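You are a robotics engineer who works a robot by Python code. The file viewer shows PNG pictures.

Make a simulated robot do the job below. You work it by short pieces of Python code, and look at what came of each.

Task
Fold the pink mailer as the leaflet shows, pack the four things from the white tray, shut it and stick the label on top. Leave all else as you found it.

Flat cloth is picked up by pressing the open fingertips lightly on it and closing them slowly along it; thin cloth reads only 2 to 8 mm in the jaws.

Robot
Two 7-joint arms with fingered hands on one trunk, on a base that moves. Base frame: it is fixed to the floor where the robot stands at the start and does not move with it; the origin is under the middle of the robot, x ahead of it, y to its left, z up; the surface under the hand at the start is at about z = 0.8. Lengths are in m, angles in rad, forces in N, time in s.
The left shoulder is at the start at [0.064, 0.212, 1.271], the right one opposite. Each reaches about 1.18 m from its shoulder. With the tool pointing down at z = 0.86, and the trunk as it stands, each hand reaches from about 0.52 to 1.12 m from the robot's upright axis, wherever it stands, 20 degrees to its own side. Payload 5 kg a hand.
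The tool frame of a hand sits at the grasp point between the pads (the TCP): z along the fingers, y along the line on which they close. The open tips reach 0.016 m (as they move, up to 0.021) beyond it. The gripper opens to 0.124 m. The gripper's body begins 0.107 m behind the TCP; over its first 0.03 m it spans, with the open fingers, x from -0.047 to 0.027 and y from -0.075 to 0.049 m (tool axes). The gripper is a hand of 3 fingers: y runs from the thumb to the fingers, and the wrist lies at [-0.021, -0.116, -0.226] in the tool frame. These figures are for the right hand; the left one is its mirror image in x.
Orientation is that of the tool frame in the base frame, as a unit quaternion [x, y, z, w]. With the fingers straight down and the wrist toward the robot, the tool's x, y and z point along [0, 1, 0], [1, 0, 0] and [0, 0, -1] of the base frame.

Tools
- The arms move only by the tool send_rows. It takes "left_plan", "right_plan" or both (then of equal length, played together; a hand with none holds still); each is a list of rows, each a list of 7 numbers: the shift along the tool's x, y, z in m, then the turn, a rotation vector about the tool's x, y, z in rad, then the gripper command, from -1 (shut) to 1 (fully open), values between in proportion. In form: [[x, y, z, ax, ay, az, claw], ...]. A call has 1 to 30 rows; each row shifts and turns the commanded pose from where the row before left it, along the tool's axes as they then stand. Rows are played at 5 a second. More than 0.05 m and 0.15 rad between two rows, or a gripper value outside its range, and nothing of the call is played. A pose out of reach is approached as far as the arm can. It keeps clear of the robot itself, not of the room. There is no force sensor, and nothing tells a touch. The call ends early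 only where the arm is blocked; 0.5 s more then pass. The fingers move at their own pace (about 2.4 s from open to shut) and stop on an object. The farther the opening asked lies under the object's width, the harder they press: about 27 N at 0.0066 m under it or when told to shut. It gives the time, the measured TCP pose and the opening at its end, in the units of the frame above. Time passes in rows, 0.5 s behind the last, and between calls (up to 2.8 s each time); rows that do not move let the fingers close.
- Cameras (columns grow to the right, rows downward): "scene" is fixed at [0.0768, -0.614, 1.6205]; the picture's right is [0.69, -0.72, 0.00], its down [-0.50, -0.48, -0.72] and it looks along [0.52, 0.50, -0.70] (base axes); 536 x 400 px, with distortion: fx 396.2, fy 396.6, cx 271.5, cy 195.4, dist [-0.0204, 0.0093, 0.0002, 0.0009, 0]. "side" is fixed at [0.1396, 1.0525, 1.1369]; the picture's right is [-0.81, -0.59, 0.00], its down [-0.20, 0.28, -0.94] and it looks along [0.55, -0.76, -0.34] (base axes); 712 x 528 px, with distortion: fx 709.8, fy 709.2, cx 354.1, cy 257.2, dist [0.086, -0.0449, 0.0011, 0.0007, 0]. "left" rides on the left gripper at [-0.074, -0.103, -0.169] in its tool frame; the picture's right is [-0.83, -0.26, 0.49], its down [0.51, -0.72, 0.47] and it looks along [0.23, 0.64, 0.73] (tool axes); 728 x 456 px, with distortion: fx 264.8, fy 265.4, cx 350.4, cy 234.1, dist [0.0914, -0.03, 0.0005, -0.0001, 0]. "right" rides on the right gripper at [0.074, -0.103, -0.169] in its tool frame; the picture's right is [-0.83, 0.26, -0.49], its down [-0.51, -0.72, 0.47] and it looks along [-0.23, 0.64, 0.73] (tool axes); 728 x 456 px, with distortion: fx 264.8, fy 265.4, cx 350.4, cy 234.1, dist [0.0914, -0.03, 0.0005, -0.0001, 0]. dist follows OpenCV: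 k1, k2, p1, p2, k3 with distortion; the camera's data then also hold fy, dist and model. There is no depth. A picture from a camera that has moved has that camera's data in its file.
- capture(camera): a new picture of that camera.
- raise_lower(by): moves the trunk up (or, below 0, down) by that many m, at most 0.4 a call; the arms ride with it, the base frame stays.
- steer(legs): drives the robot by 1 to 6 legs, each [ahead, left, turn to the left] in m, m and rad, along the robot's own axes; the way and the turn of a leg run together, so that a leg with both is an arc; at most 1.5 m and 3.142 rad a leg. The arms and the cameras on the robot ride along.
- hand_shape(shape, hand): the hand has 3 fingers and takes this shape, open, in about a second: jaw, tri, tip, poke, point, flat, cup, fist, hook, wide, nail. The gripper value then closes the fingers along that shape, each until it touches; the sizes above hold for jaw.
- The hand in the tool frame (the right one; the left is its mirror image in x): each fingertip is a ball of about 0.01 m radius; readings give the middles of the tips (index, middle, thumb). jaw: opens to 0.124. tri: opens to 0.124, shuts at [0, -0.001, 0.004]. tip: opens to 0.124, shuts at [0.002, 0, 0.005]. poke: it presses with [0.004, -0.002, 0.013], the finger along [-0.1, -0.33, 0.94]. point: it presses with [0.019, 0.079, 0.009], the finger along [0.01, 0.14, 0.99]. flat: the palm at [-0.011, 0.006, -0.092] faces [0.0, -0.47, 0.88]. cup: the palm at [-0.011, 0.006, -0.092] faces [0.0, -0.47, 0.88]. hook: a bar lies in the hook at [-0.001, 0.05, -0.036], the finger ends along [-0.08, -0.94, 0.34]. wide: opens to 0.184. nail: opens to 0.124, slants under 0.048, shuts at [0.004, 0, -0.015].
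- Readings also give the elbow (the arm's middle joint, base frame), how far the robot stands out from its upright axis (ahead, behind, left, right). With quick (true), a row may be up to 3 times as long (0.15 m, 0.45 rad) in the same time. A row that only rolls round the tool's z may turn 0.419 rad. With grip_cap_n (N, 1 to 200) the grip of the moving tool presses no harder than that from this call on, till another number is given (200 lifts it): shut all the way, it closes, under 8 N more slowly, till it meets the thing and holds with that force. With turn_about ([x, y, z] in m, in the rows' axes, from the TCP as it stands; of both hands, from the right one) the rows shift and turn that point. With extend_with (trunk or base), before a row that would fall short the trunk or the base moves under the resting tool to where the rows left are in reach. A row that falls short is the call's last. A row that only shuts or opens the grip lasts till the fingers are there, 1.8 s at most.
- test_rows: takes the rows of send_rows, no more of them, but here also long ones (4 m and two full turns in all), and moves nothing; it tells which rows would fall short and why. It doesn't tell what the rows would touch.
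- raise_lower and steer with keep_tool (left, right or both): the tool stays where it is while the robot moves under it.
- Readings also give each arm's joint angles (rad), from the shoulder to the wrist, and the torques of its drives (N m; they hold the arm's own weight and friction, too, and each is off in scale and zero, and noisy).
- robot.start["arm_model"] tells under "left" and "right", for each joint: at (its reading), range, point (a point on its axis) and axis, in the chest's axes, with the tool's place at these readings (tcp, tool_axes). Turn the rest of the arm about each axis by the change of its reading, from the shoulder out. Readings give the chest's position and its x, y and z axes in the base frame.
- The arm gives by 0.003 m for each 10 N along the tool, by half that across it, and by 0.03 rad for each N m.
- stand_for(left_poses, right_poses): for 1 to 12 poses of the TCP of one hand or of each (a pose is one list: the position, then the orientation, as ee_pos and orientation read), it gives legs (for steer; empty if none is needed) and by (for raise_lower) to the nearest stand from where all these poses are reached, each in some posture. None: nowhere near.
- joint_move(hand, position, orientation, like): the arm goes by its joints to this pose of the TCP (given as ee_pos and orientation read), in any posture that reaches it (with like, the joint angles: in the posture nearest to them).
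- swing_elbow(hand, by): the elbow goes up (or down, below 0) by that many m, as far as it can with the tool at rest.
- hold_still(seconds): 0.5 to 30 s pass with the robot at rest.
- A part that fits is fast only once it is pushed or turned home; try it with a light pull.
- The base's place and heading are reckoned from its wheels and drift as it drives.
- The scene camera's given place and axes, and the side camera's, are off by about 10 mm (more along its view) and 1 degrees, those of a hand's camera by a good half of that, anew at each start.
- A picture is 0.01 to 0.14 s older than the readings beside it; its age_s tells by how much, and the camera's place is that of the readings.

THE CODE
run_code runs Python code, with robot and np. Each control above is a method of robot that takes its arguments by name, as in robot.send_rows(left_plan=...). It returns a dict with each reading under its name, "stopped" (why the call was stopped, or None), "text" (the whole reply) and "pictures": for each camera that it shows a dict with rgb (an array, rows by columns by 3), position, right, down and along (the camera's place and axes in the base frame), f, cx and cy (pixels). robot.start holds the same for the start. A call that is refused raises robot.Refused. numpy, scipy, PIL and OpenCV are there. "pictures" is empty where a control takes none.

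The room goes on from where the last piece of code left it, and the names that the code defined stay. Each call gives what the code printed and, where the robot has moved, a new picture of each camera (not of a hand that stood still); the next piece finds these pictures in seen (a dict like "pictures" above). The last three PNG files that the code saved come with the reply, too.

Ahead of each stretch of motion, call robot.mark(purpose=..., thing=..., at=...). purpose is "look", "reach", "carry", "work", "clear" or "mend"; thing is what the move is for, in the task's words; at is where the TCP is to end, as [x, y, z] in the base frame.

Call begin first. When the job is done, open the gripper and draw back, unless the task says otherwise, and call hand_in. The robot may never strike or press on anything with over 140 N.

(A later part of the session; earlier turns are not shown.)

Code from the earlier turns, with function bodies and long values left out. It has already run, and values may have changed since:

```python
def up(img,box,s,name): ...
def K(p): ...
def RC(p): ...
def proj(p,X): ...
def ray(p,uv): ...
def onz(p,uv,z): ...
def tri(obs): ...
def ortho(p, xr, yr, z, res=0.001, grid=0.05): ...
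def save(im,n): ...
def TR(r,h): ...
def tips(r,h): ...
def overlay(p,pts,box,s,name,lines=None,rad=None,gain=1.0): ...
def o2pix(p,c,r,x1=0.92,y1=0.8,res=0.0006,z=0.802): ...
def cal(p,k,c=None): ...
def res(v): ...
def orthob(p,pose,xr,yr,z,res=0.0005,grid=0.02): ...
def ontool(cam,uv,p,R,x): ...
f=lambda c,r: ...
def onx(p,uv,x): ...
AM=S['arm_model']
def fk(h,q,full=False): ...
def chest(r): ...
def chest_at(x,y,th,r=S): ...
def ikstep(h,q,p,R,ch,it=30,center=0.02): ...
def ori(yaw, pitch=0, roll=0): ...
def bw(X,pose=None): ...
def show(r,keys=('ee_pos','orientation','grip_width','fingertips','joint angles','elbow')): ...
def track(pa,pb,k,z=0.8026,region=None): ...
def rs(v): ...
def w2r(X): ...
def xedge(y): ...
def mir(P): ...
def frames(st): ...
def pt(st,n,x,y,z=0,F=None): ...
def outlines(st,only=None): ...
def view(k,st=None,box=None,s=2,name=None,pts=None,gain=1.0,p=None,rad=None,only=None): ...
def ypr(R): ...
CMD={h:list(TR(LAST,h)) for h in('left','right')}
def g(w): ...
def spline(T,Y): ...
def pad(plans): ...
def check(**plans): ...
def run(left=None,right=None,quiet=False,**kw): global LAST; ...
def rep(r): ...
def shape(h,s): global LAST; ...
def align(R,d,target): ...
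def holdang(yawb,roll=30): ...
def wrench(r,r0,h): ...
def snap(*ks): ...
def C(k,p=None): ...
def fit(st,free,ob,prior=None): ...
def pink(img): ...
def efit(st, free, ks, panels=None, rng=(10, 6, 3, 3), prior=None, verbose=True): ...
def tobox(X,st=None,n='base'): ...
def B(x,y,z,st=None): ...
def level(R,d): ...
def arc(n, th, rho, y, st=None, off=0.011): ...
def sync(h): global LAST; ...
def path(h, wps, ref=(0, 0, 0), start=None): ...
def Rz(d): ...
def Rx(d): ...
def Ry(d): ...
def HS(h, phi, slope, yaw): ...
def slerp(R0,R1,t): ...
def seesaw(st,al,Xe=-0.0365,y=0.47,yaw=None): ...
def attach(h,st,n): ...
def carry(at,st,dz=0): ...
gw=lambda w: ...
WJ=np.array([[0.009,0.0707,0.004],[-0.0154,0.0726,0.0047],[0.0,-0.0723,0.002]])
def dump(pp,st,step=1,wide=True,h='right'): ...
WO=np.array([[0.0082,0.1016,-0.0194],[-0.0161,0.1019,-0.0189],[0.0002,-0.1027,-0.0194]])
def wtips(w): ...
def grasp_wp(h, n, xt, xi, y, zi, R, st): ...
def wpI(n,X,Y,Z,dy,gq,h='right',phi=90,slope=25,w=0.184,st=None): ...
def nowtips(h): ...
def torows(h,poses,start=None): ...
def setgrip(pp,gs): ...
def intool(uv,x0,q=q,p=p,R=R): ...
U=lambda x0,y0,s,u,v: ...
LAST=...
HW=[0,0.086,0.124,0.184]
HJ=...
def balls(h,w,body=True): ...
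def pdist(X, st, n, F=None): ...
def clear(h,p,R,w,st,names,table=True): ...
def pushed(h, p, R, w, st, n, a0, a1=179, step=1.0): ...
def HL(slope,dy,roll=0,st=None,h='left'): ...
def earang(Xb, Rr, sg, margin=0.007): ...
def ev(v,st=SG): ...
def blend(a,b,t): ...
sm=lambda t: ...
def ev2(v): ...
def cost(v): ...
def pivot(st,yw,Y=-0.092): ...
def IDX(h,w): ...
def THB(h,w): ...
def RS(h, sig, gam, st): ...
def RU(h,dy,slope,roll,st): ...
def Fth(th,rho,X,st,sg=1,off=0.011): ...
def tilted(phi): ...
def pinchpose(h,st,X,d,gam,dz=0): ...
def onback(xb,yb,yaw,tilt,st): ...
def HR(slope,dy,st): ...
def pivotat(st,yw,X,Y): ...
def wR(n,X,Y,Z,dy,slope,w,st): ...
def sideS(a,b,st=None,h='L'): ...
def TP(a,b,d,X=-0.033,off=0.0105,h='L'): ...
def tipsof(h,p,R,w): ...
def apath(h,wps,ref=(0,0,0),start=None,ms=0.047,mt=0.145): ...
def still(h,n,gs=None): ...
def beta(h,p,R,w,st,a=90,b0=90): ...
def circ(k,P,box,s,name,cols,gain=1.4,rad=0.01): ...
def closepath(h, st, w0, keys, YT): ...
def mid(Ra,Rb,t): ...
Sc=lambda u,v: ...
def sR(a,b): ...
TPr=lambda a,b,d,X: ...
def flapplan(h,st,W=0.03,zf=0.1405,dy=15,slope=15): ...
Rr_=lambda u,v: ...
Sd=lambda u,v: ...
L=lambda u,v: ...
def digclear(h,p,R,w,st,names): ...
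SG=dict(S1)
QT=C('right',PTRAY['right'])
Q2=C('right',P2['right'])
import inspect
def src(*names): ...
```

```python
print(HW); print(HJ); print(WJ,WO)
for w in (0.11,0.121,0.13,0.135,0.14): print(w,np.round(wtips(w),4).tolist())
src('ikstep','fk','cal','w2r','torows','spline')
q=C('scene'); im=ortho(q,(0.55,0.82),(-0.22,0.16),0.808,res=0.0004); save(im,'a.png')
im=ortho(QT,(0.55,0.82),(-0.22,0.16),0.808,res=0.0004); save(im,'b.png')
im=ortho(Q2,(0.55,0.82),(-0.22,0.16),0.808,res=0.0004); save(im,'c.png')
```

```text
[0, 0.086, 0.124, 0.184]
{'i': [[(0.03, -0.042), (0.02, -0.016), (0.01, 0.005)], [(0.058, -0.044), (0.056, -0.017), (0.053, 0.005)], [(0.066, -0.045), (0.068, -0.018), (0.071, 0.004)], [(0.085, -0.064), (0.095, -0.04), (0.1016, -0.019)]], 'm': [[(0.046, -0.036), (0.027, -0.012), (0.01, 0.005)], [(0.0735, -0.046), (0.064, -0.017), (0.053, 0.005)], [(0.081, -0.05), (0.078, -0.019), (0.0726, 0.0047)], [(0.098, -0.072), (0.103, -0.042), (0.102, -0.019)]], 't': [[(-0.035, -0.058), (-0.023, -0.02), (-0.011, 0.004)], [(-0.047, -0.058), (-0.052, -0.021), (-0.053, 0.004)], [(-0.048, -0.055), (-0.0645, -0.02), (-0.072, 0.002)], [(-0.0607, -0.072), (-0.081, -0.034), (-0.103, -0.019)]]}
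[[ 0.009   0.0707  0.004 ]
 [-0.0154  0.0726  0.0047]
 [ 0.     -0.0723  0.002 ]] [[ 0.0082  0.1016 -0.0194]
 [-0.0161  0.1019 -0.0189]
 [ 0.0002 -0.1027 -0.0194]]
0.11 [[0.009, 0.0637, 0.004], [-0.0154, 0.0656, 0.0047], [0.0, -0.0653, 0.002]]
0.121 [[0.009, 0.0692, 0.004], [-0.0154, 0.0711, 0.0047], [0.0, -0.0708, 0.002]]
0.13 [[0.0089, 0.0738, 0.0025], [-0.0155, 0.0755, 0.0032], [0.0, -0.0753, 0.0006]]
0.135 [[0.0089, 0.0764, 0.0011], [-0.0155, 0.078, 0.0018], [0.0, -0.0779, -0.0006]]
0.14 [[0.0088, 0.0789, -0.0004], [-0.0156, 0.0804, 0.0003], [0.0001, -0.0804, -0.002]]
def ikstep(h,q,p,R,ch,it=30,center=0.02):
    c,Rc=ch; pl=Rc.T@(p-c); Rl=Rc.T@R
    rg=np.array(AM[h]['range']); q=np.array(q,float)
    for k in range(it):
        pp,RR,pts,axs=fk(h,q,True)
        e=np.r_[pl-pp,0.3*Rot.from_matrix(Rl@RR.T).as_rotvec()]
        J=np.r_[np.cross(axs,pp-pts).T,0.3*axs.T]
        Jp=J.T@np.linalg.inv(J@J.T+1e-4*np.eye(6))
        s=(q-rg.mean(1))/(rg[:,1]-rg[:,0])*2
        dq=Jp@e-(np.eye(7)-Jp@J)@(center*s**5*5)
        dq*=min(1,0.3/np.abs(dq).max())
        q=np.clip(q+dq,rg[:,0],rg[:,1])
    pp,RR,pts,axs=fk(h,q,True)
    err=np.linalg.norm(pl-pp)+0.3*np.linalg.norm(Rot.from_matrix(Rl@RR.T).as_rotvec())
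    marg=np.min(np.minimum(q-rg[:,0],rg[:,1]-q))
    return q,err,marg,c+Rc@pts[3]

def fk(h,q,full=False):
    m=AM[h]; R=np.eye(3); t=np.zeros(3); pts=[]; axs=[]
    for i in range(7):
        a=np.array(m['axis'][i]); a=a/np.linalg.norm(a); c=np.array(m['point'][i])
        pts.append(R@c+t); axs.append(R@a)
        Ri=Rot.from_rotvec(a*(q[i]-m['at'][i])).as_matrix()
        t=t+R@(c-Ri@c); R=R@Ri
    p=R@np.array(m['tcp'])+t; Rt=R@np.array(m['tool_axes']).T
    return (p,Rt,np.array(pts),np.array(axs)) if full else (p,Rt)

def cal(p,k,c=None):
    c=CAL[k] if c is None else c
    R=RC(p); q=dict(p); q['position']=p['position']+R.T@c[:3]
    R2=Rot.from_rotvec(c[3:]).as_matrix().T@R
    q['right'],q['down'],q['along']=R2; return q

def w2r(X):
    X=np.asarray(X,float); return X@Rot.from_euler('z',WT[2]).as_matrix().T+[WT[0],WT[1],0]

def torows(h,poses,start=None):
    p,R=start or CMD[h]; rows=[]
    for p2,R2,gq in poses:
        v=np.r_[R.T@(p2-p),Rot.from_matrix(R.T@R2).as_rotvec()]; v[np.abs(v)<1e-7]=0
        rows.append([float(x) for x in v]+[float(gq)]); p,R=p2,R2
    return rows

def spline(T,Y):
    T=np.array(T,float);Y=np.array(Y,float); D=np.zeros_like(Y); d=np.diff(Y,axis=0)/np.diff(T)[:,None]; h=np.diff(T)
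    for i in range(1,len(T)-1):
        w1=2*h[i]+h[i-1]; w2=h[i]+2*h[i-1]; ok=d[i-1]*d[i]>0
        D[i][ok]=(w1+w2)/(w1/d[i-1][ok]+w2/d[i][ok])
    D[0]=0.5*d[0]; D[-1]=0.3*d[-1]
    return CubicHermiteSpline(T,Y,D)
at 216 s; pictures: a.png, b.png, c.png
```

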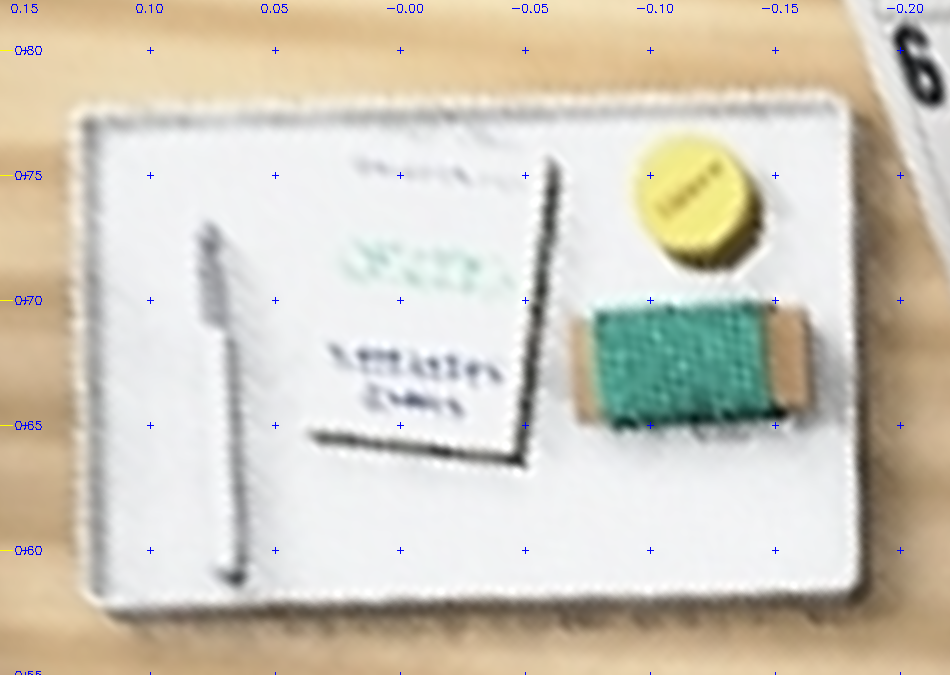

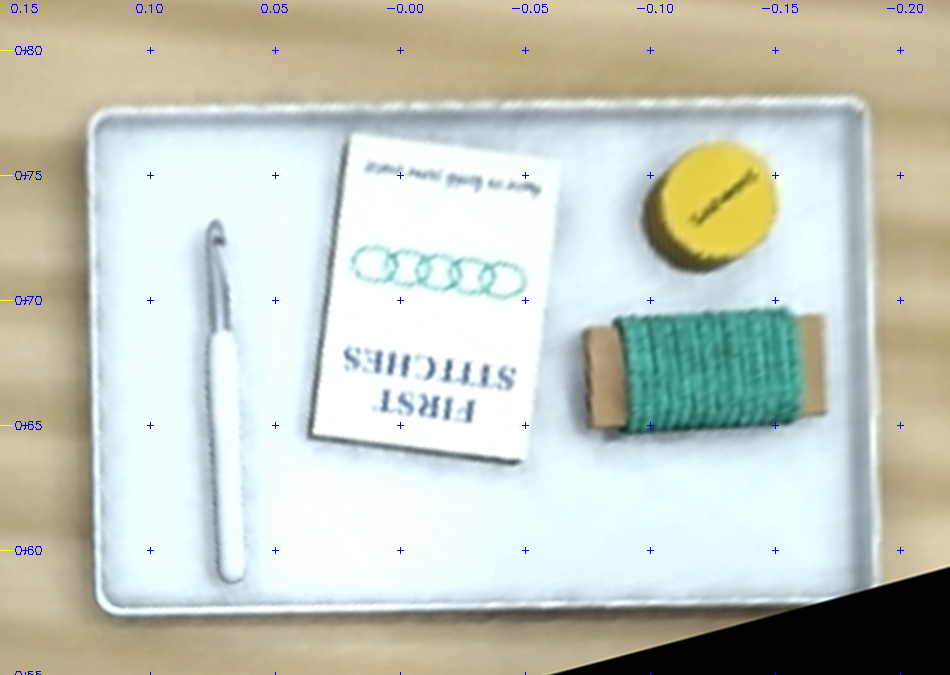

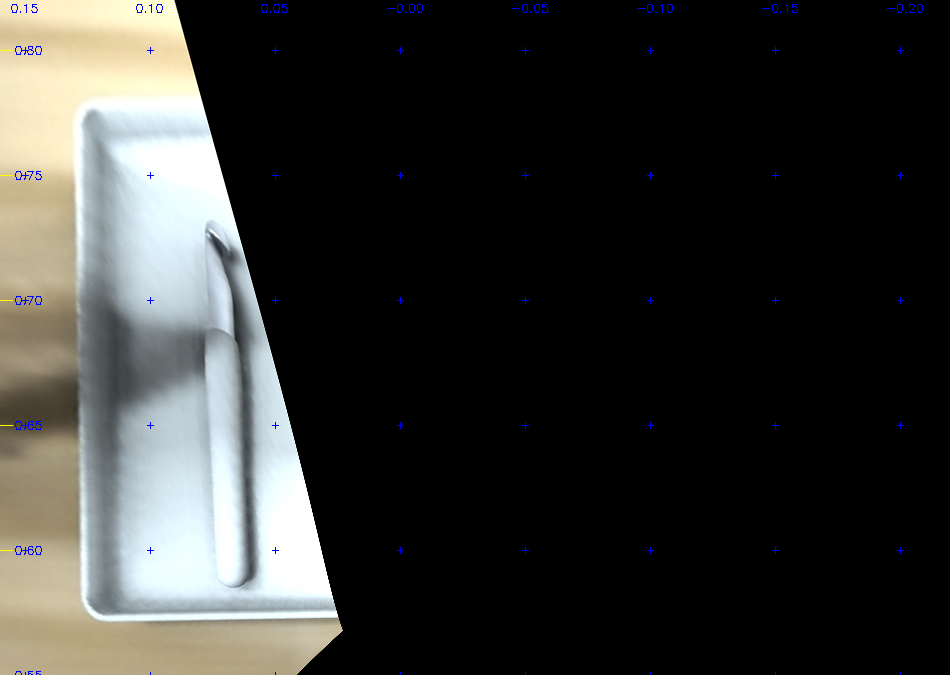

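```python
ZF=0.803
bk_c=np.array([0.7008,-0.014]); bk_a=np.radians(-7.1); ea=np.array([np.cos(bk_a),np.sin(bk_a),0]); eb=np.array([-ea[1],ea[0],0])
BKP=lambda a,b,z:np.r_[bk_c,z]+a*ea+b*eb
WB=0.135; FT=wtips(WB)[:2].mean(0)*[0,1,1]   # point between the two fingertips, on the tool's x=0
Rd=ori(-7.1,-4,0)
hov=BKP(0.055,0.012,0.85)-Rd@FT
p0,R0=CMD['right']
op=[(p0,R0,gw(0.035))]
pr=apath('right',[(3,p0+[0,0,0.072],R0,gw(0.035)),(3,(0.515,0.205,0.925),ori(72,-1,0),gw(0.09)),(4,(0.60,0.07,0.905),ori(28,-3,0),gw(WB)),(4,hov,Rd,gw(WB))],start=(p0,R0,gw(0.035)))
for p,R,gq in pr: print(np.round(p,3),np.round(ypr(R)),round((gq+1)*0.092,3),{k:v for k,v in clear('right',p,R,(gq+1)*0.092,SG,['lid','tuck','dustR','sideR','front','back'],False).items() if v[0]<0.02})
check(right=op+pr)
```

```text
[0.505 0.313 0.854] [88. -2.  0.] 0.035 {'sideR': (0.0144, 't2'), 'front': (0.0194, 'i2')}
[0.505 0.313 0.884] [88. -2.  0.] 0.035 {'sideR': (0.0152, 't2'), 'front': (0.0195, 'i2')}
[0.505 0.313 0.904] [88. -2.  0.] 0.035 {}
[0.507 0.291 0.914] [85. -2. -0.] 0.047 {}
[0.51  0.246 0.922] [79. -1. -0.] 0.071 {}
[0.515 0.205 0.925] [72. -1.  0.] 0.09 {}
[0.523 0.177 0.924] [65. -1.  0.] 0.101 {'dustR': (0.0179, 'm0')}
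[0.535 0.152 0.922] [58. -1.  0.] 0.112 {}
[0.551 0.128 0.919] [50. -2.  0.] 0.121 {}
[0.568 0.106 0.914] [42. -2.  0.] 0.128 {}
[0.585 0.087 0.91 ] [35. -3.  0.] 0.133 {}
[0.6   0.07  0.905] [28. -3.  0.] 0.135 {}
[0.615 0.055 0.898] [21. -3.  0.] 0.135 {}
[0.631 0.04  0.889] [14. -3.  0.] 0.135 {}
[0.648 0.026 0.879] [ 7. -4.  0.] 0.135 {}
[0.662 0.015 0.869] [ 1. -4.  0.] 0.135 {}
[0.674 0.006 0.861] [-4. -4.  0.] 0.135 {}
[0.681 0.001 0.857] [-7. -4.  0.] 0.135 {}
right rows 19 max step 0.047 turn 0.137 ik err 0.6433 margin 0.00 elbow [ 0.23 -0.04  1.55] q [ 2.73  0.42 -2.57  1.8   0.72 -0.13  2.11]
right hand would fall short: row 12, 13, 14, 15, 16, 17, 18, 19 (row 12: joint 3, 7 at its end (1 is at the shoulder); short by 0.024 m and 0.14 rad; another posture of the arm reaches the last pose; with extend_with the robot looks for a place from which the rows are in reach)
right fingertips at the last pose, as now bent (base frame): [[0.69, 0.008, 0.853], [0.689, -0.016, 0.854], [0.666, 0.003, 0.855]]
at 216 s; pictures: scene, side
```

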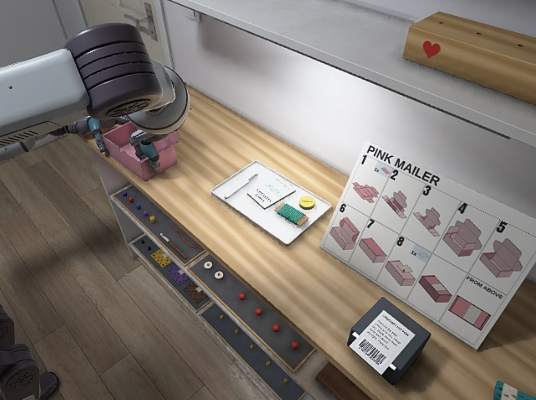

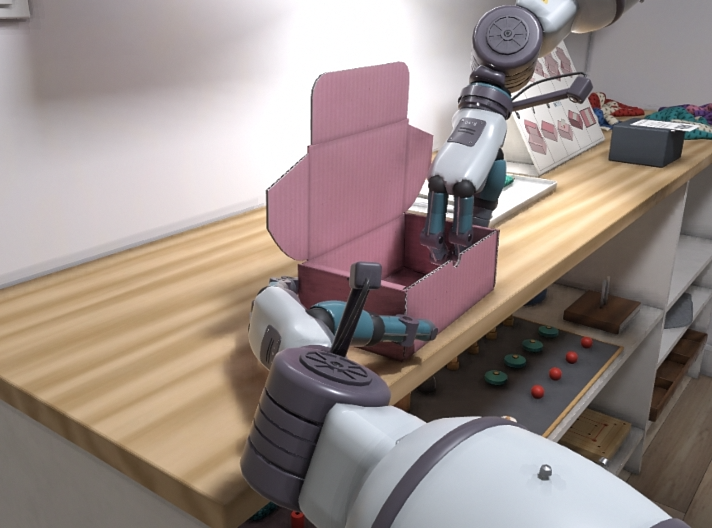

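```python
print(np.round(AM['right']['range'],2).tolist())
def selfmotion(h,q,p,R,ch,step=0.12,n=60):
    c,Rc=ch; rg=np.array(AM[h]['range']); out=[]
    for sgn in(1,-1):
        qq=np.array(q,float); prev=None; L=[]
        for k in range(n):
            pp,RR,pts,axs=fk(h,qq,True); J=np.r_[np.cross(axs,pp-pts).T,0.3*axs.T]
            v=np.linalg.svd(J)[2][-1]
            if prev is None: v=v*np.sign(v[2])*sgn
            elif v@prev<0: v=-v
            prev=v; qq,e,m,el=ikstep(h,qq+step*v,p,R,ch,it=5,center=0)
            if m<=0 or e>0.003: break
            L.append((qq.copy(),m,el))
        out=out+L if sgn==-1 else L[::-1]
    return out
def allposes(h,p,R,ch,N=40,seed=0):
    rs=np.random.RandomState(seed); rg=np.array(AM[h]['range']); out=[]
    for i in range(N):
        q=rg.mean(1)+(rg[:,1]-rg[:,0])*rs.uniform(-0.4,0.4,7); q,e,m,el=ikstep(h,q,p,R,ch,it=60,center=0.02); q,e,m,el=ikstep(h,q,p,R,ch,it=5,center=0)
        if e<0.001 and not any(np.abs(q-o[0]).max()<0.4 for o in out): out.append((q,m,el))
    return sorted(out,key=lambda o:-o[1])
ch=chest(LAST); q0=np.array(LAST['right_joint angles'])
for qq,m,el in selfmotion('right',q0,p0+[0,0,0.072],R0,ch,0.25): print(np.round(qq,2),round(m,2),np.round(el,2))
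for nm,p,R in [('booklet',np.array([0.68,0,0.815]),ori(-7)),('box92',B(-0.02,0,0.02,SG),ori(92)),('hook93',np.array([0.65,0.07,0.815]),ori(93)),('hook-87',np.array([0.65,0.07,0.815]),ori(-87)),('box0',B(0,0,0.02,SG),ori(2)),('tin',np.array([0.7375,-0.12,0.815]),ori(-65)),('box-65',B(-0.01,0,0.02,SG),ori(-65)),('yarn',np.array([0.672,-0.12,0.815]),ori(3))]:
    print(nm,np.round(p,3))
    for qq,m,el in allposes('right',p,R,ch): print('   ',np.round(qq,2),round(m,2),np.round(el,2))
```

```text
[[-1.15, 2.97], [-0.4, 2.57], [-2.57, 2.57], [0.03, 2.51], [-2.86, 2.86], [-2.01, 2.01], [-3.0, 3.0]]
[ 0.99  0.07 -0.21  1.71 -2.3   1.95  2.21] 0.05 [0.17 0.11 0.89]
[ 1.02  0.18 -0.33  1.71 -2.17  1.85  2.29] 0.15 [0.18 0.06 0.9 ]
[ 1.07  0.29 -0.45  1.71 -2.05  1.74  2.36] 0.27 [0.19 0.01 0.92]
[ 1.13  0.4  -0.59  1.71 -1.94  1.62  2.41] 0.38 [ 0.2  -0.03  0.95]
[ 1.21  0.49 -0.73  1.71 -1.84  1.5   2.45] 0.5 [ 0.21 -0.07  0.98]
[ 1.31  0.57 -0.89  1.71 -1.74  1.39  2.48] 0.52 [ 0.22 -0.1   1.02]
[ 1.41  0.63 -1.05  1.71 -1.66  1.27  2.5 ] 0.51 [ 0.23 -0.12  1.06]
[ 1.53  0.67 -1.22  1.71 -1.57  1.16  2.5 ] 0.5 [ 0.24 -0.14  1.1 ]
[ 1.65  0.7  -1.38  1.71 -1.49  1.06  2.5 ] 0.51 [ 0.25 -0.14  1.14]
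[ 1.77  0.71 -1.55  1.71 -1.4   0.96  2.48] 0.52 [ 0.26 -0.15  1.19]
[ 1.89  0.7  -1.72  1.71 -1.3   0.86  2.45] 0.55 [ 0.27 -0.15  1.23]
[ 2.01  0.68 -1.88  1.71 -1.19  0.77  2.41] 0.59 [ 0.28 -0.14  1.27]
[ 2.11  0.65 -2.03  1.71 -1.07  0.68  2.35] 0.54 [ 0.28 -0.13  1.3 ]
[ 2.21  0.6  -2.16  1.71 -0.93  0.6   2.26] 0.4 [ 0.29 -0.11  1.34]
[ 2.28  0.55 -2.28  1.71 -0.77  0.54  2.16] 0.28 [ 0.29 -0.09  1.37]
[ 2.39  0.46 -2.47  1.71 -0.42  0.45  1.9 ] 0.1 [ 0.3  -0.05  1.41]
[ 2.43  0.41 -2.54  1.71 -0.24  0.43  1.75] 0.03 [ 0.3  -0.04  1.43]
booklet [0.68  0.    0.815]
    [ 1.49  0.88 -1.29  1.47  0.78 -0.95  0.88] 1.05 [ 0.18 -0.21  1.12]
    [ 1.12  0.7  -0.65  1.47  0.57 -1.16  0.58] 0.84 [ 0.15 -0.16  1.  ]
    [ 0.96  0.39 -0.17  1.47  0.31 -1.32  0.23] 0.69 [ 0.14 -0.04  0.91]
    [ 1.79  0.89 -1.76  1.47 -2.26  0.8  -2.08] 0.6 [ 0.2  -0.21  1.2 ]
    [ 1.01 -0.06  0.38  1.47 -0.1  -1.37 -0.27] 0.34 [0.18 0.15 0.89]
    [-0.94  2.42  0.7   1.47  0.97 -0.51  1.41] 0.14 [ 0.25 -0.16  1.32]
    [ 2.05 -0.4   2.17  1.47  2.23  0.73  1.72] 0.0 [0.34 0.29 1.27]
box92 [0.505 0.418 0.82 ]
    [ 1.82  0.48 -1.8   1.56  1.86 -0.72 -0.75] 0.76 [ 0.31 -0.06  1.19]
    [ 1.2   0.35 -0.89  1.56  1.25 -1.35 -0.76] 0.66 [ 0.22 -0.    0.96]
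    [ 1.82  0.48 -1.8   1.56 -1.28  0.72  2.4 ] 0.61 [ 0.31 -0.06  1.19]
    [ 1.13  0.29 -0.76  1.56 -1.98  1.44  2.35] 0.57 [0.21 0.02 0.93]
    [ 2.17  0.31 -2.34  1.56 -0.52  0.41  1.94] 0.23 [0.34 0.01 1.32]
hook93 [0.65  0.07  0.815]
    [ 1.76  0.68 -1.67  0.98 -0.9   1.17  1.58] 0.83 [ 0.27 -0.14  1.18]
    [ 1.47  0.63 -1.02  0.97  1.75 -1.41 -1.45] 0.6 [ 0.24 -0.12  1.08]
    [ 1.45  0.61 -0.97  0.98 -1.44  1.43  1.69] 0.58 [ 0.24 -0.12  1.08]
    [ 1.31  0.49 -0.56  0.98 -1.77  1.61  1.69] 0.4 [ 0.24 -0.07  1.02]
    [ 1.94 -0.2   2.08  0.98 -1.39 -1.6  -2.45] 0.2 [0.36 0.2  1.23]
    [ 1.84 -0.24  1.84  0.98  1.96  1.72  0.72] 0.16 [0.35 0.21 1.19]
    [ 1.43 -0.16  0.93  0.98 -0.26 -2.   -2.08] 0.0 [0.3  0.18 1.03]
hook-87 [0.65  0.07  0.815]
    [ 1.99  0.49 -2.1   1.3  -1.89  1.53 -0.72] 0.47 [ 0.32 -0.06  1.25]
    [ 1.66  0.56 -1.51  1.3   0.83 -1.8   2.26] 0.2 [ 0.28 -0.09  1.13]
    [ 1.09 -0.25  0.24  1.3   2.15  1.71 -1.95] 0.15 [0.2  0.24 0.93]
    [ 1.09 -0.26  0.26  1.3  -1.02 -1.7   1.18] 0.14 [0.2  0.25 0.93]
    [ 1.08  0.03 -0.15  1.3  -0.57 -1.92  1.41] 0.09 [0.2  0.13 0.91]
box0 [0.525 0.419 0.82 ]
    [ 1.25  0.36 -1.16  1.8   0.32 -1.52  1.13] 0.49 [ 0.23 -0.    0.97]
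    [ 0.83  0.   -0.58  1.8  -0.11 -1.58  0.54] 0.41 [0.1  0.15 0.84]
    [ 1.75  0.42 -1.77  1.8  -2.53  1.29 -1.56] 0.34 [ 0.32 -0.03  1.16]
    [ 1.36  0.4  -1.29  1.8  -2.75  1.48 -1.91] 0.12 [ 0.25 -0.02  1.01]
tin [ 0.738 -0.12   0.815]
    [ 1.86  0.67 -1.89  1.04 -2.15  1.21 -1.38] 0.68 [ 0.27 -0.13  1.21]
    [ 1.63  0.68 -1.41  1.04  0.7  -1.36  1.63] 0.65 [ 0.25 -0.14  1.14]
    [ 1.32  0.53 -0.67  1.04  0.2  -1.5   1.33] 0.51 [ 0.23 -0.09  1.03]
    [ 1.22  0.07  0.27  1.04 -0.63 -1.39  0.83] 0.47 [0.25 0.09 0.96]
    [ 1.27 -0.04  0.49  1.04  2.32  1.3  -2.4 ] 0.36 [0.26 0.14 0.98]
    [ 1.35 -0.16  0.77  1.04 -1.05 -1.18  0.64] 0.24 [0.28 0.19 1.01]
    [ 1.42 -0.21  0.94  1.04  1.95  1.09 -2.55] 0.19 [0.29 0.21 1.03]
    [ 1.99 -0.22  2.18  1.04  0.72  0.5  -2.35] 0.18 [0.36 0.21 1.25]
    [-1.09  2.56  0.81  1.04  1.27 -1.04  1.85] 0.0 [ 0.3  -0.1   1.27]
box-65 [0.515 0.419 0.82 ]
    [ 2.04  0.04 -2.13  1.53 -1.82  1.59 -0.47] 0.42 [0.36 0.14 1.27]
    [ 1.69  0.16 -1.67  1.53  0.9  -1.94  2.49] 0.07 [0.34 0.09 1.13]
    [ 0.83 -0.35 -0.45  1.53 -0.84 -1.98  1.32] 0.03 [0.09 0.32 0.88]
yarn [ 0.672 -0.12   0.815]
    [ 1.41  0.98 -1.15  1.34  1.07 -0.79  0.35] 1.18 [ 0.13 -0.24  1.12]
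    [ 1.08  0.79 -0.52  1.34  0.84 -1.04  0.13] 0.97 [ 0.12 -0.19  1.01]
    [ 0.97  0.5  -0.04  1.34  0.56 -1.25 -0.14] 0.75 [ 0.13 -0.09  0.93]
    [ 1.78  1.01 -1.75  1.34 -1.91  0.59 -2.65] 0.35 [ 0.16 -0.25  1.2 ]
    [ 1.26 -0.12  0.9   1.34 -0.2  -1.39 -0.89] 0.28 [0.25 0.16 0.97]
    [-0.9   2.33  0.56  1.34  1.5  -0.23  0.68] 0.24 [ 0.22 -0.2   1.32]
    [ 1.99 -0.18  2.1   1.34  2.2   0.94  1.53] 0.23 [0.36 0.19 1.25]
    [ 1.71 -0.26  1.64  1.34  2.45  1.17  1.78] 0.14 [0.34 0.22 1.14]
    [ 1.66 -0.26  1.56  1.34 -0.64 -1.2  -1.32] 0.14 [0.33 0.22 1.12]
    [ 0.98  0.38  0.12  1.34 -2.7   1.31  2.88] 0.12 [ 0.14 -0.05  0.91]
    [-0.8   2.5   0.25  1.34  2.   -0.04  0.42] 0.07 [ 0.26 -0.15  1.37]
at 216 s; pictures: none, as the robot has not moved
```

```python
def fkw(h,q,ch):
    c,Rc=ch; p,R,pts,axs=fk(h,q,True); return c+Rc@p,Rc@R,c+pts@Rc.T
def jsim(h,qa,qb,w,st,names,n=12):
    for t in np.linspace(0,1,n):
        p,R,pts=fkw(h,qa*(1-t)+qb*t,chest(LAST)); print(np.round(p,3),np.round(ypr(R)),'wr',np.round(pts[5],2),'el',np.round(pts[3],2),{k:v for k,v in clear(h,p,R,w,st,names).items() if v[0]<0.04})
NM=['lid','tuck','dustR','sideR','front','back']
qb,e,m,el=ikstep('right',np.array([1.49,0.88,-1.29,1.47,0.78,-0.95,0.88]),hov,Rd,ch,it=30,center=0); print(np.round(qb,2),e,m)
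for pa,Ra in [(p0+[0,0,0.075],R0),(np.array([0.505,0.24,0.92]),ori(80,-2,0))]:
    qa,e,m,el=ikstep('right',q0,pa,Ra,ch,it=30,center=0.0); print('from',np.round(qa,2),e,m)
    jsim('right',qa,qb,0.135,SG,NM)
```

```text
[ 1.56  0.88 -1.28  1.46  0.9  -1.05  0.8 ] 4.659626029528309e-16 0.955911735989337
from [ 2.35  0.51 -2.38  1.71 -0.6   0.49  2.03] 4.557503172108412e-16 0.18489056689628036
[0.505 0.313 0.907] [88. -2. -0.] wr [0.52 0.2  1.14] el [ 0.3  -0.07  1.39] {'front': (0.0343, 'i2')}
[0.54  0.36  0.927] [82.  9. -3.] wr [0.53 0.21 1.13] el [ 0.3  -0.09  1.37] {'lid': (0.0078, 'm2'), 'tuck': (0.0105, 'm0'), 'sideR': (0.0393, 't2')}
[0.582 0.386 0.951] [74. 19. -5.] wr [0.54 0.21 1.13] el [ 0.3  -0.1   1.34] {'lid': (-0.0076, 'i1'), 'tuck': (-0.0164, 'palm'), 'dustR': (0.0126, 't0')}
[0.629 0.389 0.974] [64. 27. -6.] wr [0.54 0.2  1.12] el [ 0.29 -0.11  1.31] {'lid': (-0.0077, 't1'), 'tuck': (-0.0126, 't0'), 'dustR': (-0.0064, 't1')}
[0.675 0.371 0.99 ] [53. 32. -5.] wr [0.55 0.19 1.12] el [ 0.29 -0.12  1.28] {'lid': (0.0292, 't1'), 'tuck': (0.0205, 't0'), 'dustR': (0.0296, 't1')}
[0.716 0.335 0.996] [42. 34. -4.] wr [0.56 0.18 1.12] el [ 0.28 -0.14  1.26] {}
[0.747 0.284 0.99 ] [31. 33. -2.] wr [0.57 0.16 1.12] el [ 0.27 -0.15  1.23] {}
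[0.764 0.224 0.973] [20. 30. -0.] wr [0.57 0.13 1.11] el [ 0.25 -0.16  1.21] {}
[0.766 0.161 0.947] [11. 24.  1.] wr [0.58 0.1  1.11] el [ 0.24 -0.17  1.19] {}
[0.751 0.101 0.916] [ 3. 16.  1.] wr [0.58 0.07 1.1 ] el [ 0.22 -0.19  1.17] {}
[0.722 0.047 0.884] [-3.  6.  0.] wr [0.58 0.03 1.1 ] el [ 0.21 -0.2   1.15] {}
[0.681 0.001 0.857] [-7. -4. -0.] wr [ 0.58 -0.01  1.09] el [ 0.19 -0.21  1.14] {}
from [ 2.43  0.62 -2.47  1.78 -0.6   0.45  2.08] 3.404645972837929e-16 0.09779541475602116
[0.505 0.24  0.92 ] [80. -2. -0.] wr [0.51 0.13 1.15] el [ 0.26 -0.12  1.41] {'sideR': (0.0318, 'm2')}
[0.544 0.289 0.937] [75.  9. -3.] wr [0.52 0.14 1.14] el [ 0.26 -0.13  1.38] {'lid': (-0.0027, 'm2'), 'tuck': (-0.0007, 'm1'), 'dustR': (0.0249, 'm0')}
[0.588 0.318 0.959] [68. 18. -5.] wr [0.52 0.15 1.14] el [ 0.27 -0.14  1.36] {'lid': (0.0038, 'i2'), 'tuck': (-0.0109, 'i0'), 'dustR': (0.0182, 't1')}
[0.633 0.327 0.979] [59. 26. -6.] wr [0.53 0.15 1.13] el [ 0.27 -0.15  1.33] {'tuck': (0.0151, 'palm'), 'dustR': (-0.005, 't2')}
[0.677 0.315 0.994] [49. 31. -6.] wr [0.54 0.15 1.13] el [ 0.26 -0.15  1.3 ] {'dustR': (0.0312, 't2')}
[0.716 0.286 1.   ] [38. 33. -4.] wr [0.55 0.14 1.13] el [ 0.26 -0.16  1.27] {}
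[0.744 0.243 0.994] [28. 33. -3.] wr [0.56 0.13 1.12] el [ 0.25 -0.17  1.25] {}
[0.761 0.192 0.977] [18. 29. -1.] wr [0.57 0.11 1.12] el [ 0.24 -0.18  1.22] {}
[0.762 0.138 0.951] [ 9. 24. -0.] wr [0.57 0.09 1.11] el [ 0.23 -0.18  1.2 ] {}
[0.748 0.086 0.92 ] [ 2. 16.  0.] wr [0.58 0.06 1.11] el [ 0.22 -0.19  1.18] {}
[0.72  0.039 0.887] [-4.  6. -0.] wr [0.58 0.03 1.1 ] el [ 0.2  -0.2   1.16] {}
[0.681 0.001 0.857] [-7. -4. -0.] wr [ 0.58 -0.01  1.09] el [ 0.19 -0.21  1.14] {}
at 216 s; pictures: none, as the robot has not moved
```

```python
for pa,Ra in [(np.array([0.53,0.15,0.92]),ori(60,0,0)),(np.array([0.55,0.11,0.92]),ori(55,4,0)),(np.array([0.54,0.10,0.915]),ori(45,2,0))]:
    pr=apath('right',[(3,p0+[0,0,0.072],R0,gw(0.035)),(2,(0.51,0.235,0.918),ori(78,-2,0),gw(0.08)),(3,pa,Ra,gw(WB))],start=(p0,R0,gw(0.035)))
    check(right=op+pr)
    q=q0.copy()
    for p,R,_ in pr: q,e,m,el=ikstep('right',q,p,R,ch,it=8,center=0.01)
    jsim('right',q,qb,0.135,SG,NM,8)
```

```text
right rows 10 max step 0.034 turn 0.128 ik err 0.0001 margin 0.21 elbow [ 0.19 -0.22  1.34] q [ 2.29  0.91 -2.24  1.8  -1.19  0.49  2.69]
every row is in reach
right fingertips at the last pose, as now bent (base frame): [[0.527, 0.162, 0.916], [0.548, 0.152, 0.918], [0.522, 0.138, 0.917]]
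[0.53 0.15 0.92] [60.  0.  0.] wr [0.49 0.04 1.15] el [ 0.19 -0.22  1.35] {'dustR': (0.0351, 'm1')}
[0.588 0.212 0.962] [57. 18.  0.] wr [0.51 0.05 1.14] el [ 0.2  -0.22  1.32] {'dustR': (0.0223, 'i2')}
[0.656 0.23  1.006] [48. 32. -1.] wr [0.52 0.06 1.14] el [ 0.21 -0.21  1.29] {}
[0.72  0.204 1.031] [34. 39.  0.] wr [0.54 0.06 1.13] el [ 0.21 -0.21  1.26] {}
[0.765 0.146 1.023] [18. 39.  2.] wr [0.55 0.05 1.13] el [ 0.21 -0.21  1.23] {}
[0.775 0.079 0.98 ] [ 4. 30.  2.] wr [0.56 0.04 1.12] el [ 0.21 -0.21  1.2 ] {}
[0.745 0.026 0.917] [-5. 15.  1.] wr [0.57 0.02 1.1 ] el [ 0.2  -0.21  1.17] {}
[0.681 0.001 0.857] [-7. -4. -0.] wr [ 0.58 -0.01  1.09] el [ 0.19 -0.21  1.14] {}
right rows 11 max step 0.040 turn 0.128 ik err 0.0001 margin 0.21 elbow [ 0.16 -0.25  1.31] q [ 2.22  1.   -2.16  1.76 -1.18  0.48  2.65]
every row is in reach
right fingertips at the last pose, as now bent (base frame): [[0.548, 0.122, 0.917], [0.569, 0.11, 0.919], [0.541, 0.099, 0.916]]
[0.55 0.11 0.92] [55.  4.  0.] wr [ 0.49 -0.01  1.14] el [ 0.17 -0.25  1.32] {}
[0.609 0.163 0.965] [52. 21. -0.] wr [0.51 0.   1.14] el [ 0.18 -0.24  1.3 ] {}
[0.674 0.176 1.008] [43. 33. -1.] wr [0.53 0.01 1.13] el [ 0.19 -0.24  1.27] {}
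[0.733 0.151 1.03 ] [29. 40.  0.] wr [0.54 0.02 1.13] el [ 0.19 -0.23  1.25] {}
[0.77  0.101 1.02 ] [15. 39.  2.] wr [0.55 0.02 1.12] el [ 0.2  -0.22  1.22] {}
[0.775 0.048 0.977] [ 2. 30.  2.] wr [0.56 0.01 1.11] el [ 0.2  -0.22  1.19] {}
[0.743 0.011 0.915] [-6. 15.  1.] wr [0.57 0.01 1.1 ] el [ 0.19 -0.21  1.17] {}
[0.681 0.001 0.857] [-7. -4. -0.] wr [ 0.58 -0.01  1.09] el [ 0.19 -0.21  1.14] {}
right rows 13 max step 0.033 turn 0.121 ik err 0.0359 margin 0.00 elbow [ 0.15 -0.26  1.32] q [ 2.25  1.02 -2.21  1.84 -1.52  0.46  3.  ]
every row is in reach
right fingertips at the last pose, as now bent (base frame): [[0.54, 0.113, 0.911], [0.558, 0.097, 0.913], [0.529, 0.091, 0.911]]
[0.542 0.096 0.914] [49.  2. -3.] wr [ 0.47 -0.    1.14] el [ 0.16 -0.25  1.34] {}
[0.593 0.162 0.958] [50. 18. -1.] wr [0.49 0.01 1.14] el [ 0.17 -0.24  1.31] {}
[0.656 0.187 1.007] [43. 33. -0.] wr [0.51 0.02 1.13] el [ 0.18 -0.24  1.29] {}
[0.72  0.167 1.038] [31. 42.  1.] wr [0.53 0.03 1.13] el [ 0.19 -0.23  1.26] {}
[0.766 0.114 1.034] [15. 42.  2.] wr [0.54 0.03 1.12] el [ 0.2  -0.22  1.23] {}
[0.777 0.054 0.99 ] [ 1. 33.  2.] wr [0.56 0.02 1.12] el [ 0.2  -0.22  1.2 ] {}
[0.747 0.011 0.922] [-7. 16.  0.] wr [0.57 0.01 1.11] el [ 0.19 -0.21  1.17] {}
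[0.681 0.001 0.857] [-7. -4. -0.] wr [ 0.58 -0.01  1.09] el [ 0.19 -0.21  1.14] {}
at 216 s; pictures: scene, side
```

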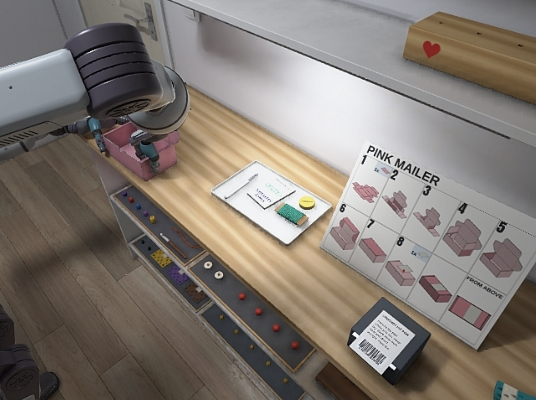

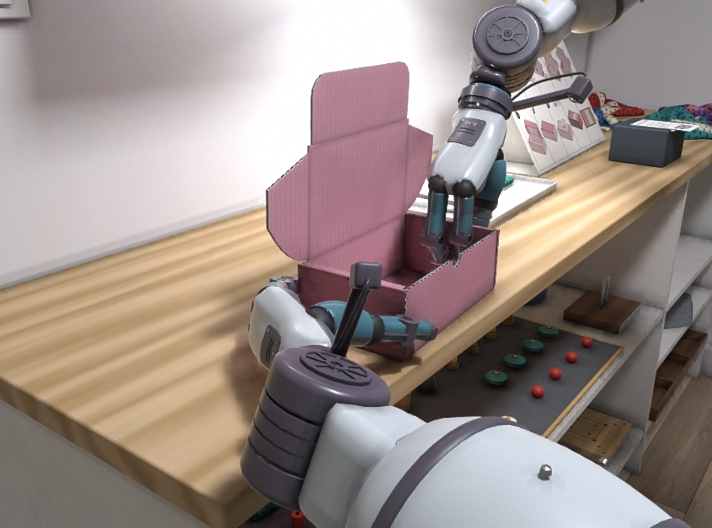

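```python
for pa,Ra in [(np.array([0.62,0.135,0.965]),ori(52,21,0)),(np.array([0.65,0.13,0.975]),ori(48,27,0))]:
    pr=apath('right',[(3,p0+[0,0,0.072],R0,gw(0.035)),(2,(0.515,0.235,0.928),ori(78,2,0),gw(0.07)),(3,pa,Ra,gw(WB))],start=(p0,R0,gw(0.035)))
    check(right=op+pr)
    q=q0.copy()
    for p,R,gq in pr:
        q,e,m,el=ikstep('right',q,p,R,ch,it=8,center=0.01); print('   ',np.round(p,3),np.round(q,2),{k:v for k,v in clear('right',p,R,(gq+1)*0.092,SG,NM).items() if v[0]<0.03})
    jsim('right',q,qb,0.135,SG,NM,8)
```

```text
right rows 12 max step 0.037 turn 0.140 ik err 0.0000 margin 0.21 elbow [ 0.16 -0.25  1.27] q [ 2.04  1.01 -1.92  1.67 -0.87  0.34  2.32]
every row is in reach
right fingertips at the last pose, as now bent (base frame): [[0.619, 0.148, 0.965], [0.638, 0.134, 0.967], [0.611, 0.126, 0.957]]
    [0.505 0.313 0.854] [ 2.24  0.51 -2.35  1.67 -0.67  0.46  2.04] {'sideR': (0.0144, 't2'), 'front': (0.0194, 'i2')}
    [0.505 0.313 0.883] [ 2.27  0.53 -2.32  1.7  -0.71  0.5   2.1 ] {'sideR': (0.015, 't2'), 'front': (0.0195, 'i2')}
    [0.505 0.313 0.904] [ 2.29  0.55 -2.29  1.71 -0.76  0.53  2.15] {'sideR': (0.0261, 't2'), 'front': (0.0275, 'i2')}
    [0.506 0.298 0.914] [ 2.28  0.6  -2.26  1.73 -0.8   0.55  2.19] {'sideR': (0.0268, 'm2')}
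    [0.51  0.265 0.921] [ 2.28  0.69 -2.24  1.75 -0.85  0.55  2.23] {}
    [0.515 0.235 0.928] [ 2.26  0.77 -2.21  1.77 -0.89  0.54  2.27] {}
    [0.528 0.211 0.936] [ 2.24  0.85 -2.16  1.77 -0.91  0.53  2.31] {'dustR': (0.0171, 'm1')}
    [0.553 0.186 0.945] [ 2.19  0.92 -2.1   1.75 -0.91  0.48  2.32] {'dustR': (0.0114, 'm2')}
    [0.581 0.164 0.954] [ 2.14  0.97 -2.03  1.72 -0.89  0.42  2.32] {'dustR': (0.0275, 'i2')}
    [0.606 0.146 0.961] [ 2.08  1.   -1.98  1.69 -0.86  0.37  2.31] {}
    [0.62  0.135 0.965] [ 2.05  1.01 -1.94  1.67 -0.84  0.33  2.3 ] {}
[0.62  0.135 0.965] [52. 21.  0.] wr [ 0.52 -0.03  1.13] el [ 0.16 -0.25  1.27] {}
[0.674 0.149 1.004] [44. 33. -1.] wr [ 0.53 -0.02  1.13] el [ 0.17 -0.25  1.26] {}
[0.725 0.135 1.028] [33. 40.  0.] wr [ 0.54 -0.01  1.13] el [ 0.18 -0.24  1.24] {}
[0.763 0.101 1.03 ] [21. 41.  2.] wr [ 0.55 -0.01  1.12] el [ 0.18 -0.23  1.22] {}
[0.781 0.058 1.006] [ 9. 37.  3.] wr [ 0.56 -0.    1.12] el [ 0.19 -0.23  1.2 ] {}
[0.773 0.021 0.961] [-1. 27.  2.] wr [ 0.57 -0.    1.11] el [ 0.19 -0.22  1.18] {}
[0.738 0.    0.906] [-7. 13.  1.] wr [ 0.57 -0.    1.1 ] el [ 0.19 -0.22  1.16] {}
[0.681 0.001 0.857] [-7. -4. -0.] wr [ 0.58 -0.01  1.09] el [ 0.19 -0.21  1.14] {}
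right rows 13 max step 0.037 turn 0.143 ik err 0.0000 margin 0.21 elbow [ 0.16 -0.25  1.25] q [ 1.95  1.02 -1.81  1.63 -0.77  0.27  2.22]
every row is in reach
right fingertips at the last pose, as now bent (base frame): [[0.65, 0.143, 0.975], [0.668, 0.128, 0.978], [0.642, 0.122, 0.966]]
    [0.505 0.313 0.854] [ 2.24  0.51 -2.35  1.67 -0.67  0.46  2.04] {'sideR': (0.0144, 't2'), 'front': (0.0194, 'i2')}
    [0.505 0.313 0.883] [ 2.27  0.53 -2.32  1.7  -0.71  0.5   2.1 ] {'sideR': (0.015, 't2'), 'front': (0.0195, 'i2')}
    [0.505 0.313 0.904] [ 2.29  0.55 -2.29  1.71 -0.76  0.53  2.15] {'sideR': (0.0261, 't2'), 'front': (0.0275, 'i2')}
    [0.507 0.298 0.914] [ 2.28  0.6  -2.26  1.73 -0.8   0.55  2.19] {'sideR': (0.0266, 'm2')}
    [0.51  0.265 0.921] [ 2.28  0.69 -2.24  1.75 -0.85  0.55  2.23] {}
    [0.515 0.235 0.928] [ 2.26  0.77 -2.21  1.77 -0.89  0.54  2.27] {}
    [0.528 0.213 0.937] [ 2.24  0.84 -2.16  1.77 -0.91  0.53  2.31] {'dustR': (0.0181, 'm1')}
    [0.552 0.191 0.946] [ 2.19  0.91 -2.1   1.75 -0.91  0.48  2.31] {'dustR': (0.0078, 'm2')}
    [0.581 0.17  0.956] [ 2.13  0.96 -2.02  1.72 -0.88  0.42  2.3 ] {'dustR': (0.0226, 'i2')}
    [0.611 0.152 0.964] [ 2.06  0.99 -1.94  1.68 -0.84  0.35  2.27] {}
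    [0.636 0.138 0.971] [ 1.99  1.01 -1.87  1.65 -0.79  0.3   2.23] {}
    [0.65  0.13  0.975] [ 1.96  1.02 -1.83  1.63 -0.75  0.26  2.2 ] {}
[0.65  0.13  0.975] [48. 27.  0.] wr [ 0.53 -0.04  1.12] el [ 0.16 -0.25  1.25] {}
[0.699 0.132 1.008] [39. 36. -0.] wr [ 0.54 -0.03  1.12] el [ 0.17 -0.25  1.24] {}
[0.742 0.111 1.026] [29. 41.  1.] wr [ 0.55 -0.02  1.12] el [ 0.18 -0.24  1.22] {}
[0.772 0.077 1.021] [17. 41.  3.] wr [ 0.55 -0.02  1.11] el [ 0.18 -0.23  1.21] {}
[0.782 0.039 0.994] [ 6. 35.  3.] wr [ 0.56 -0.01  1.11] el [ 0.18 -0.23  1.19] {}
[0.77  0.01  0.951] [-3. 25.  3.] wr [ 0.57 -0.01  1.1 ] el [ 0.19 -0.22  1.17] {}
[ 0.735 -0.004  0.901] [-7. 12.  1.] wr [ 0.57 -0.01  1.1 ] el [ 0.19 -0.22  1.16] {}
[0.681 0.001 0.857] [-7. -4. -0.] wr [ 0.58 -0.01  1.09] el [ 0.19 -0.21  1.14] {}
at 216 s; pictures: scene, side
```

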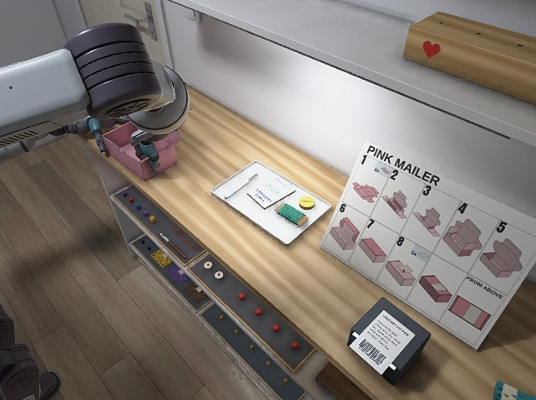

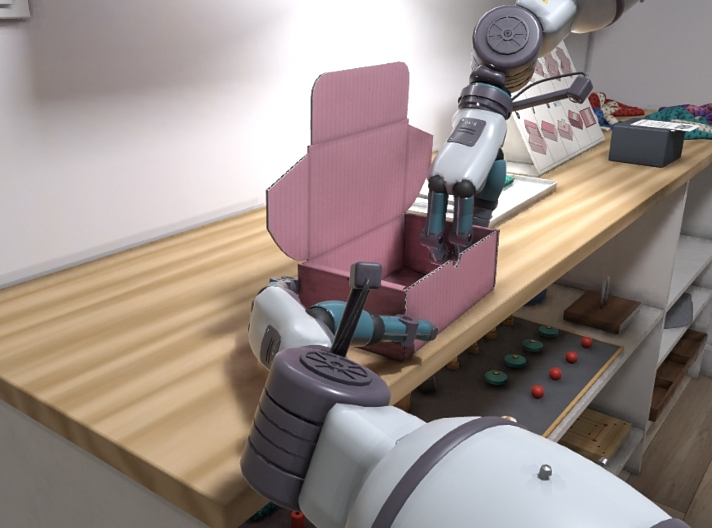

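```python
pr=apath('right',[(3,p0+[0,0,0.072],R0,gw(0.035)),(3,(0.51,0.21,0.93),ori(76,2,0),gw(0.075)),(3,(0.62,0.12,0.965),ori(52,21,0),gw(WB))],start=(p0,R0,gw(0.035)))
print(len(pr),min(clear('right',p,R,(gq+1)*0.092,SG,['dustR'],False)['dustR'][0] for p,R,gq in pr))
robot.mark(purpose='clear',thing='right side wall of the mailer',at=[float(x) for x in pr[2][0]])
run(right=op,quiet=True); print(LAST['right_grip_width'])
robot.mark(purpose='reach',thing='booklet',at=[float(x) for x in hov])
run(right=pr)
snap(); view('side',SG,(250,150,560,400),4,'a.png',gain=1.3); view('left',SG,None,2,'b.png',gain=1.3)
```

```text
11 0.0263
0.0373
t 220.1 chest [-0.1337, 0.3469, 1.2783]
left wide pos [0.5188 0.5167 0.8342] ypr [  1.8   0.4 -76. ] dev mm [-0.6  0.6 -0.3] deg [-0.04 -0.09 -0.05] w 0.1214
   tips [[-0.0091, 0.0736, 0.0026], [0.0149, 0.0724, 0.0039], [-0.0001, -0.0712, 0.0023]] world [[0.5925, 0.5147, 0.8425], [0.5912, 0.5192, 0.8189], [0.4477, 0.5118, 0.8336]]
   q [0.524, 0.595, -0.22, 1.663, 1.798, -0.675, 0.178] tau [22.93, 23.45, 10.76, 13.59, 1.21, 0.63, -0.2] elbow [-0.0425, 0.8244, 0.8752]
right wide pos [0.62   0.1184 0.9654] ypr [51.7 21.  -0.1] dev mm [ 0.  -1.6  0.4] deg [-0.07 -0.13 -0.26] w 0.0843
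   tips [[0.0093, 0.0542, 0.005], [-0.0145, 0.0544, 0.0051], [0.0009, -0.0539, 0.0033]] world [[0.6451, 0.1653, 0.9802], [0.6639, 0.1508, 0.9802], [0.5889, 0.0803, 0.943]]
   q [2.107, 1.018, -2.016, 1.66, -0.712, 0.325, 2.187] tau [35.25, -7.56, 13.95, -0.03, 0.76, -0.63, -0.48] elbow [0.1611, -0.2556, 1.2869]
at 220 s; pictures: scene, right, left, side, a.png, b.png
```

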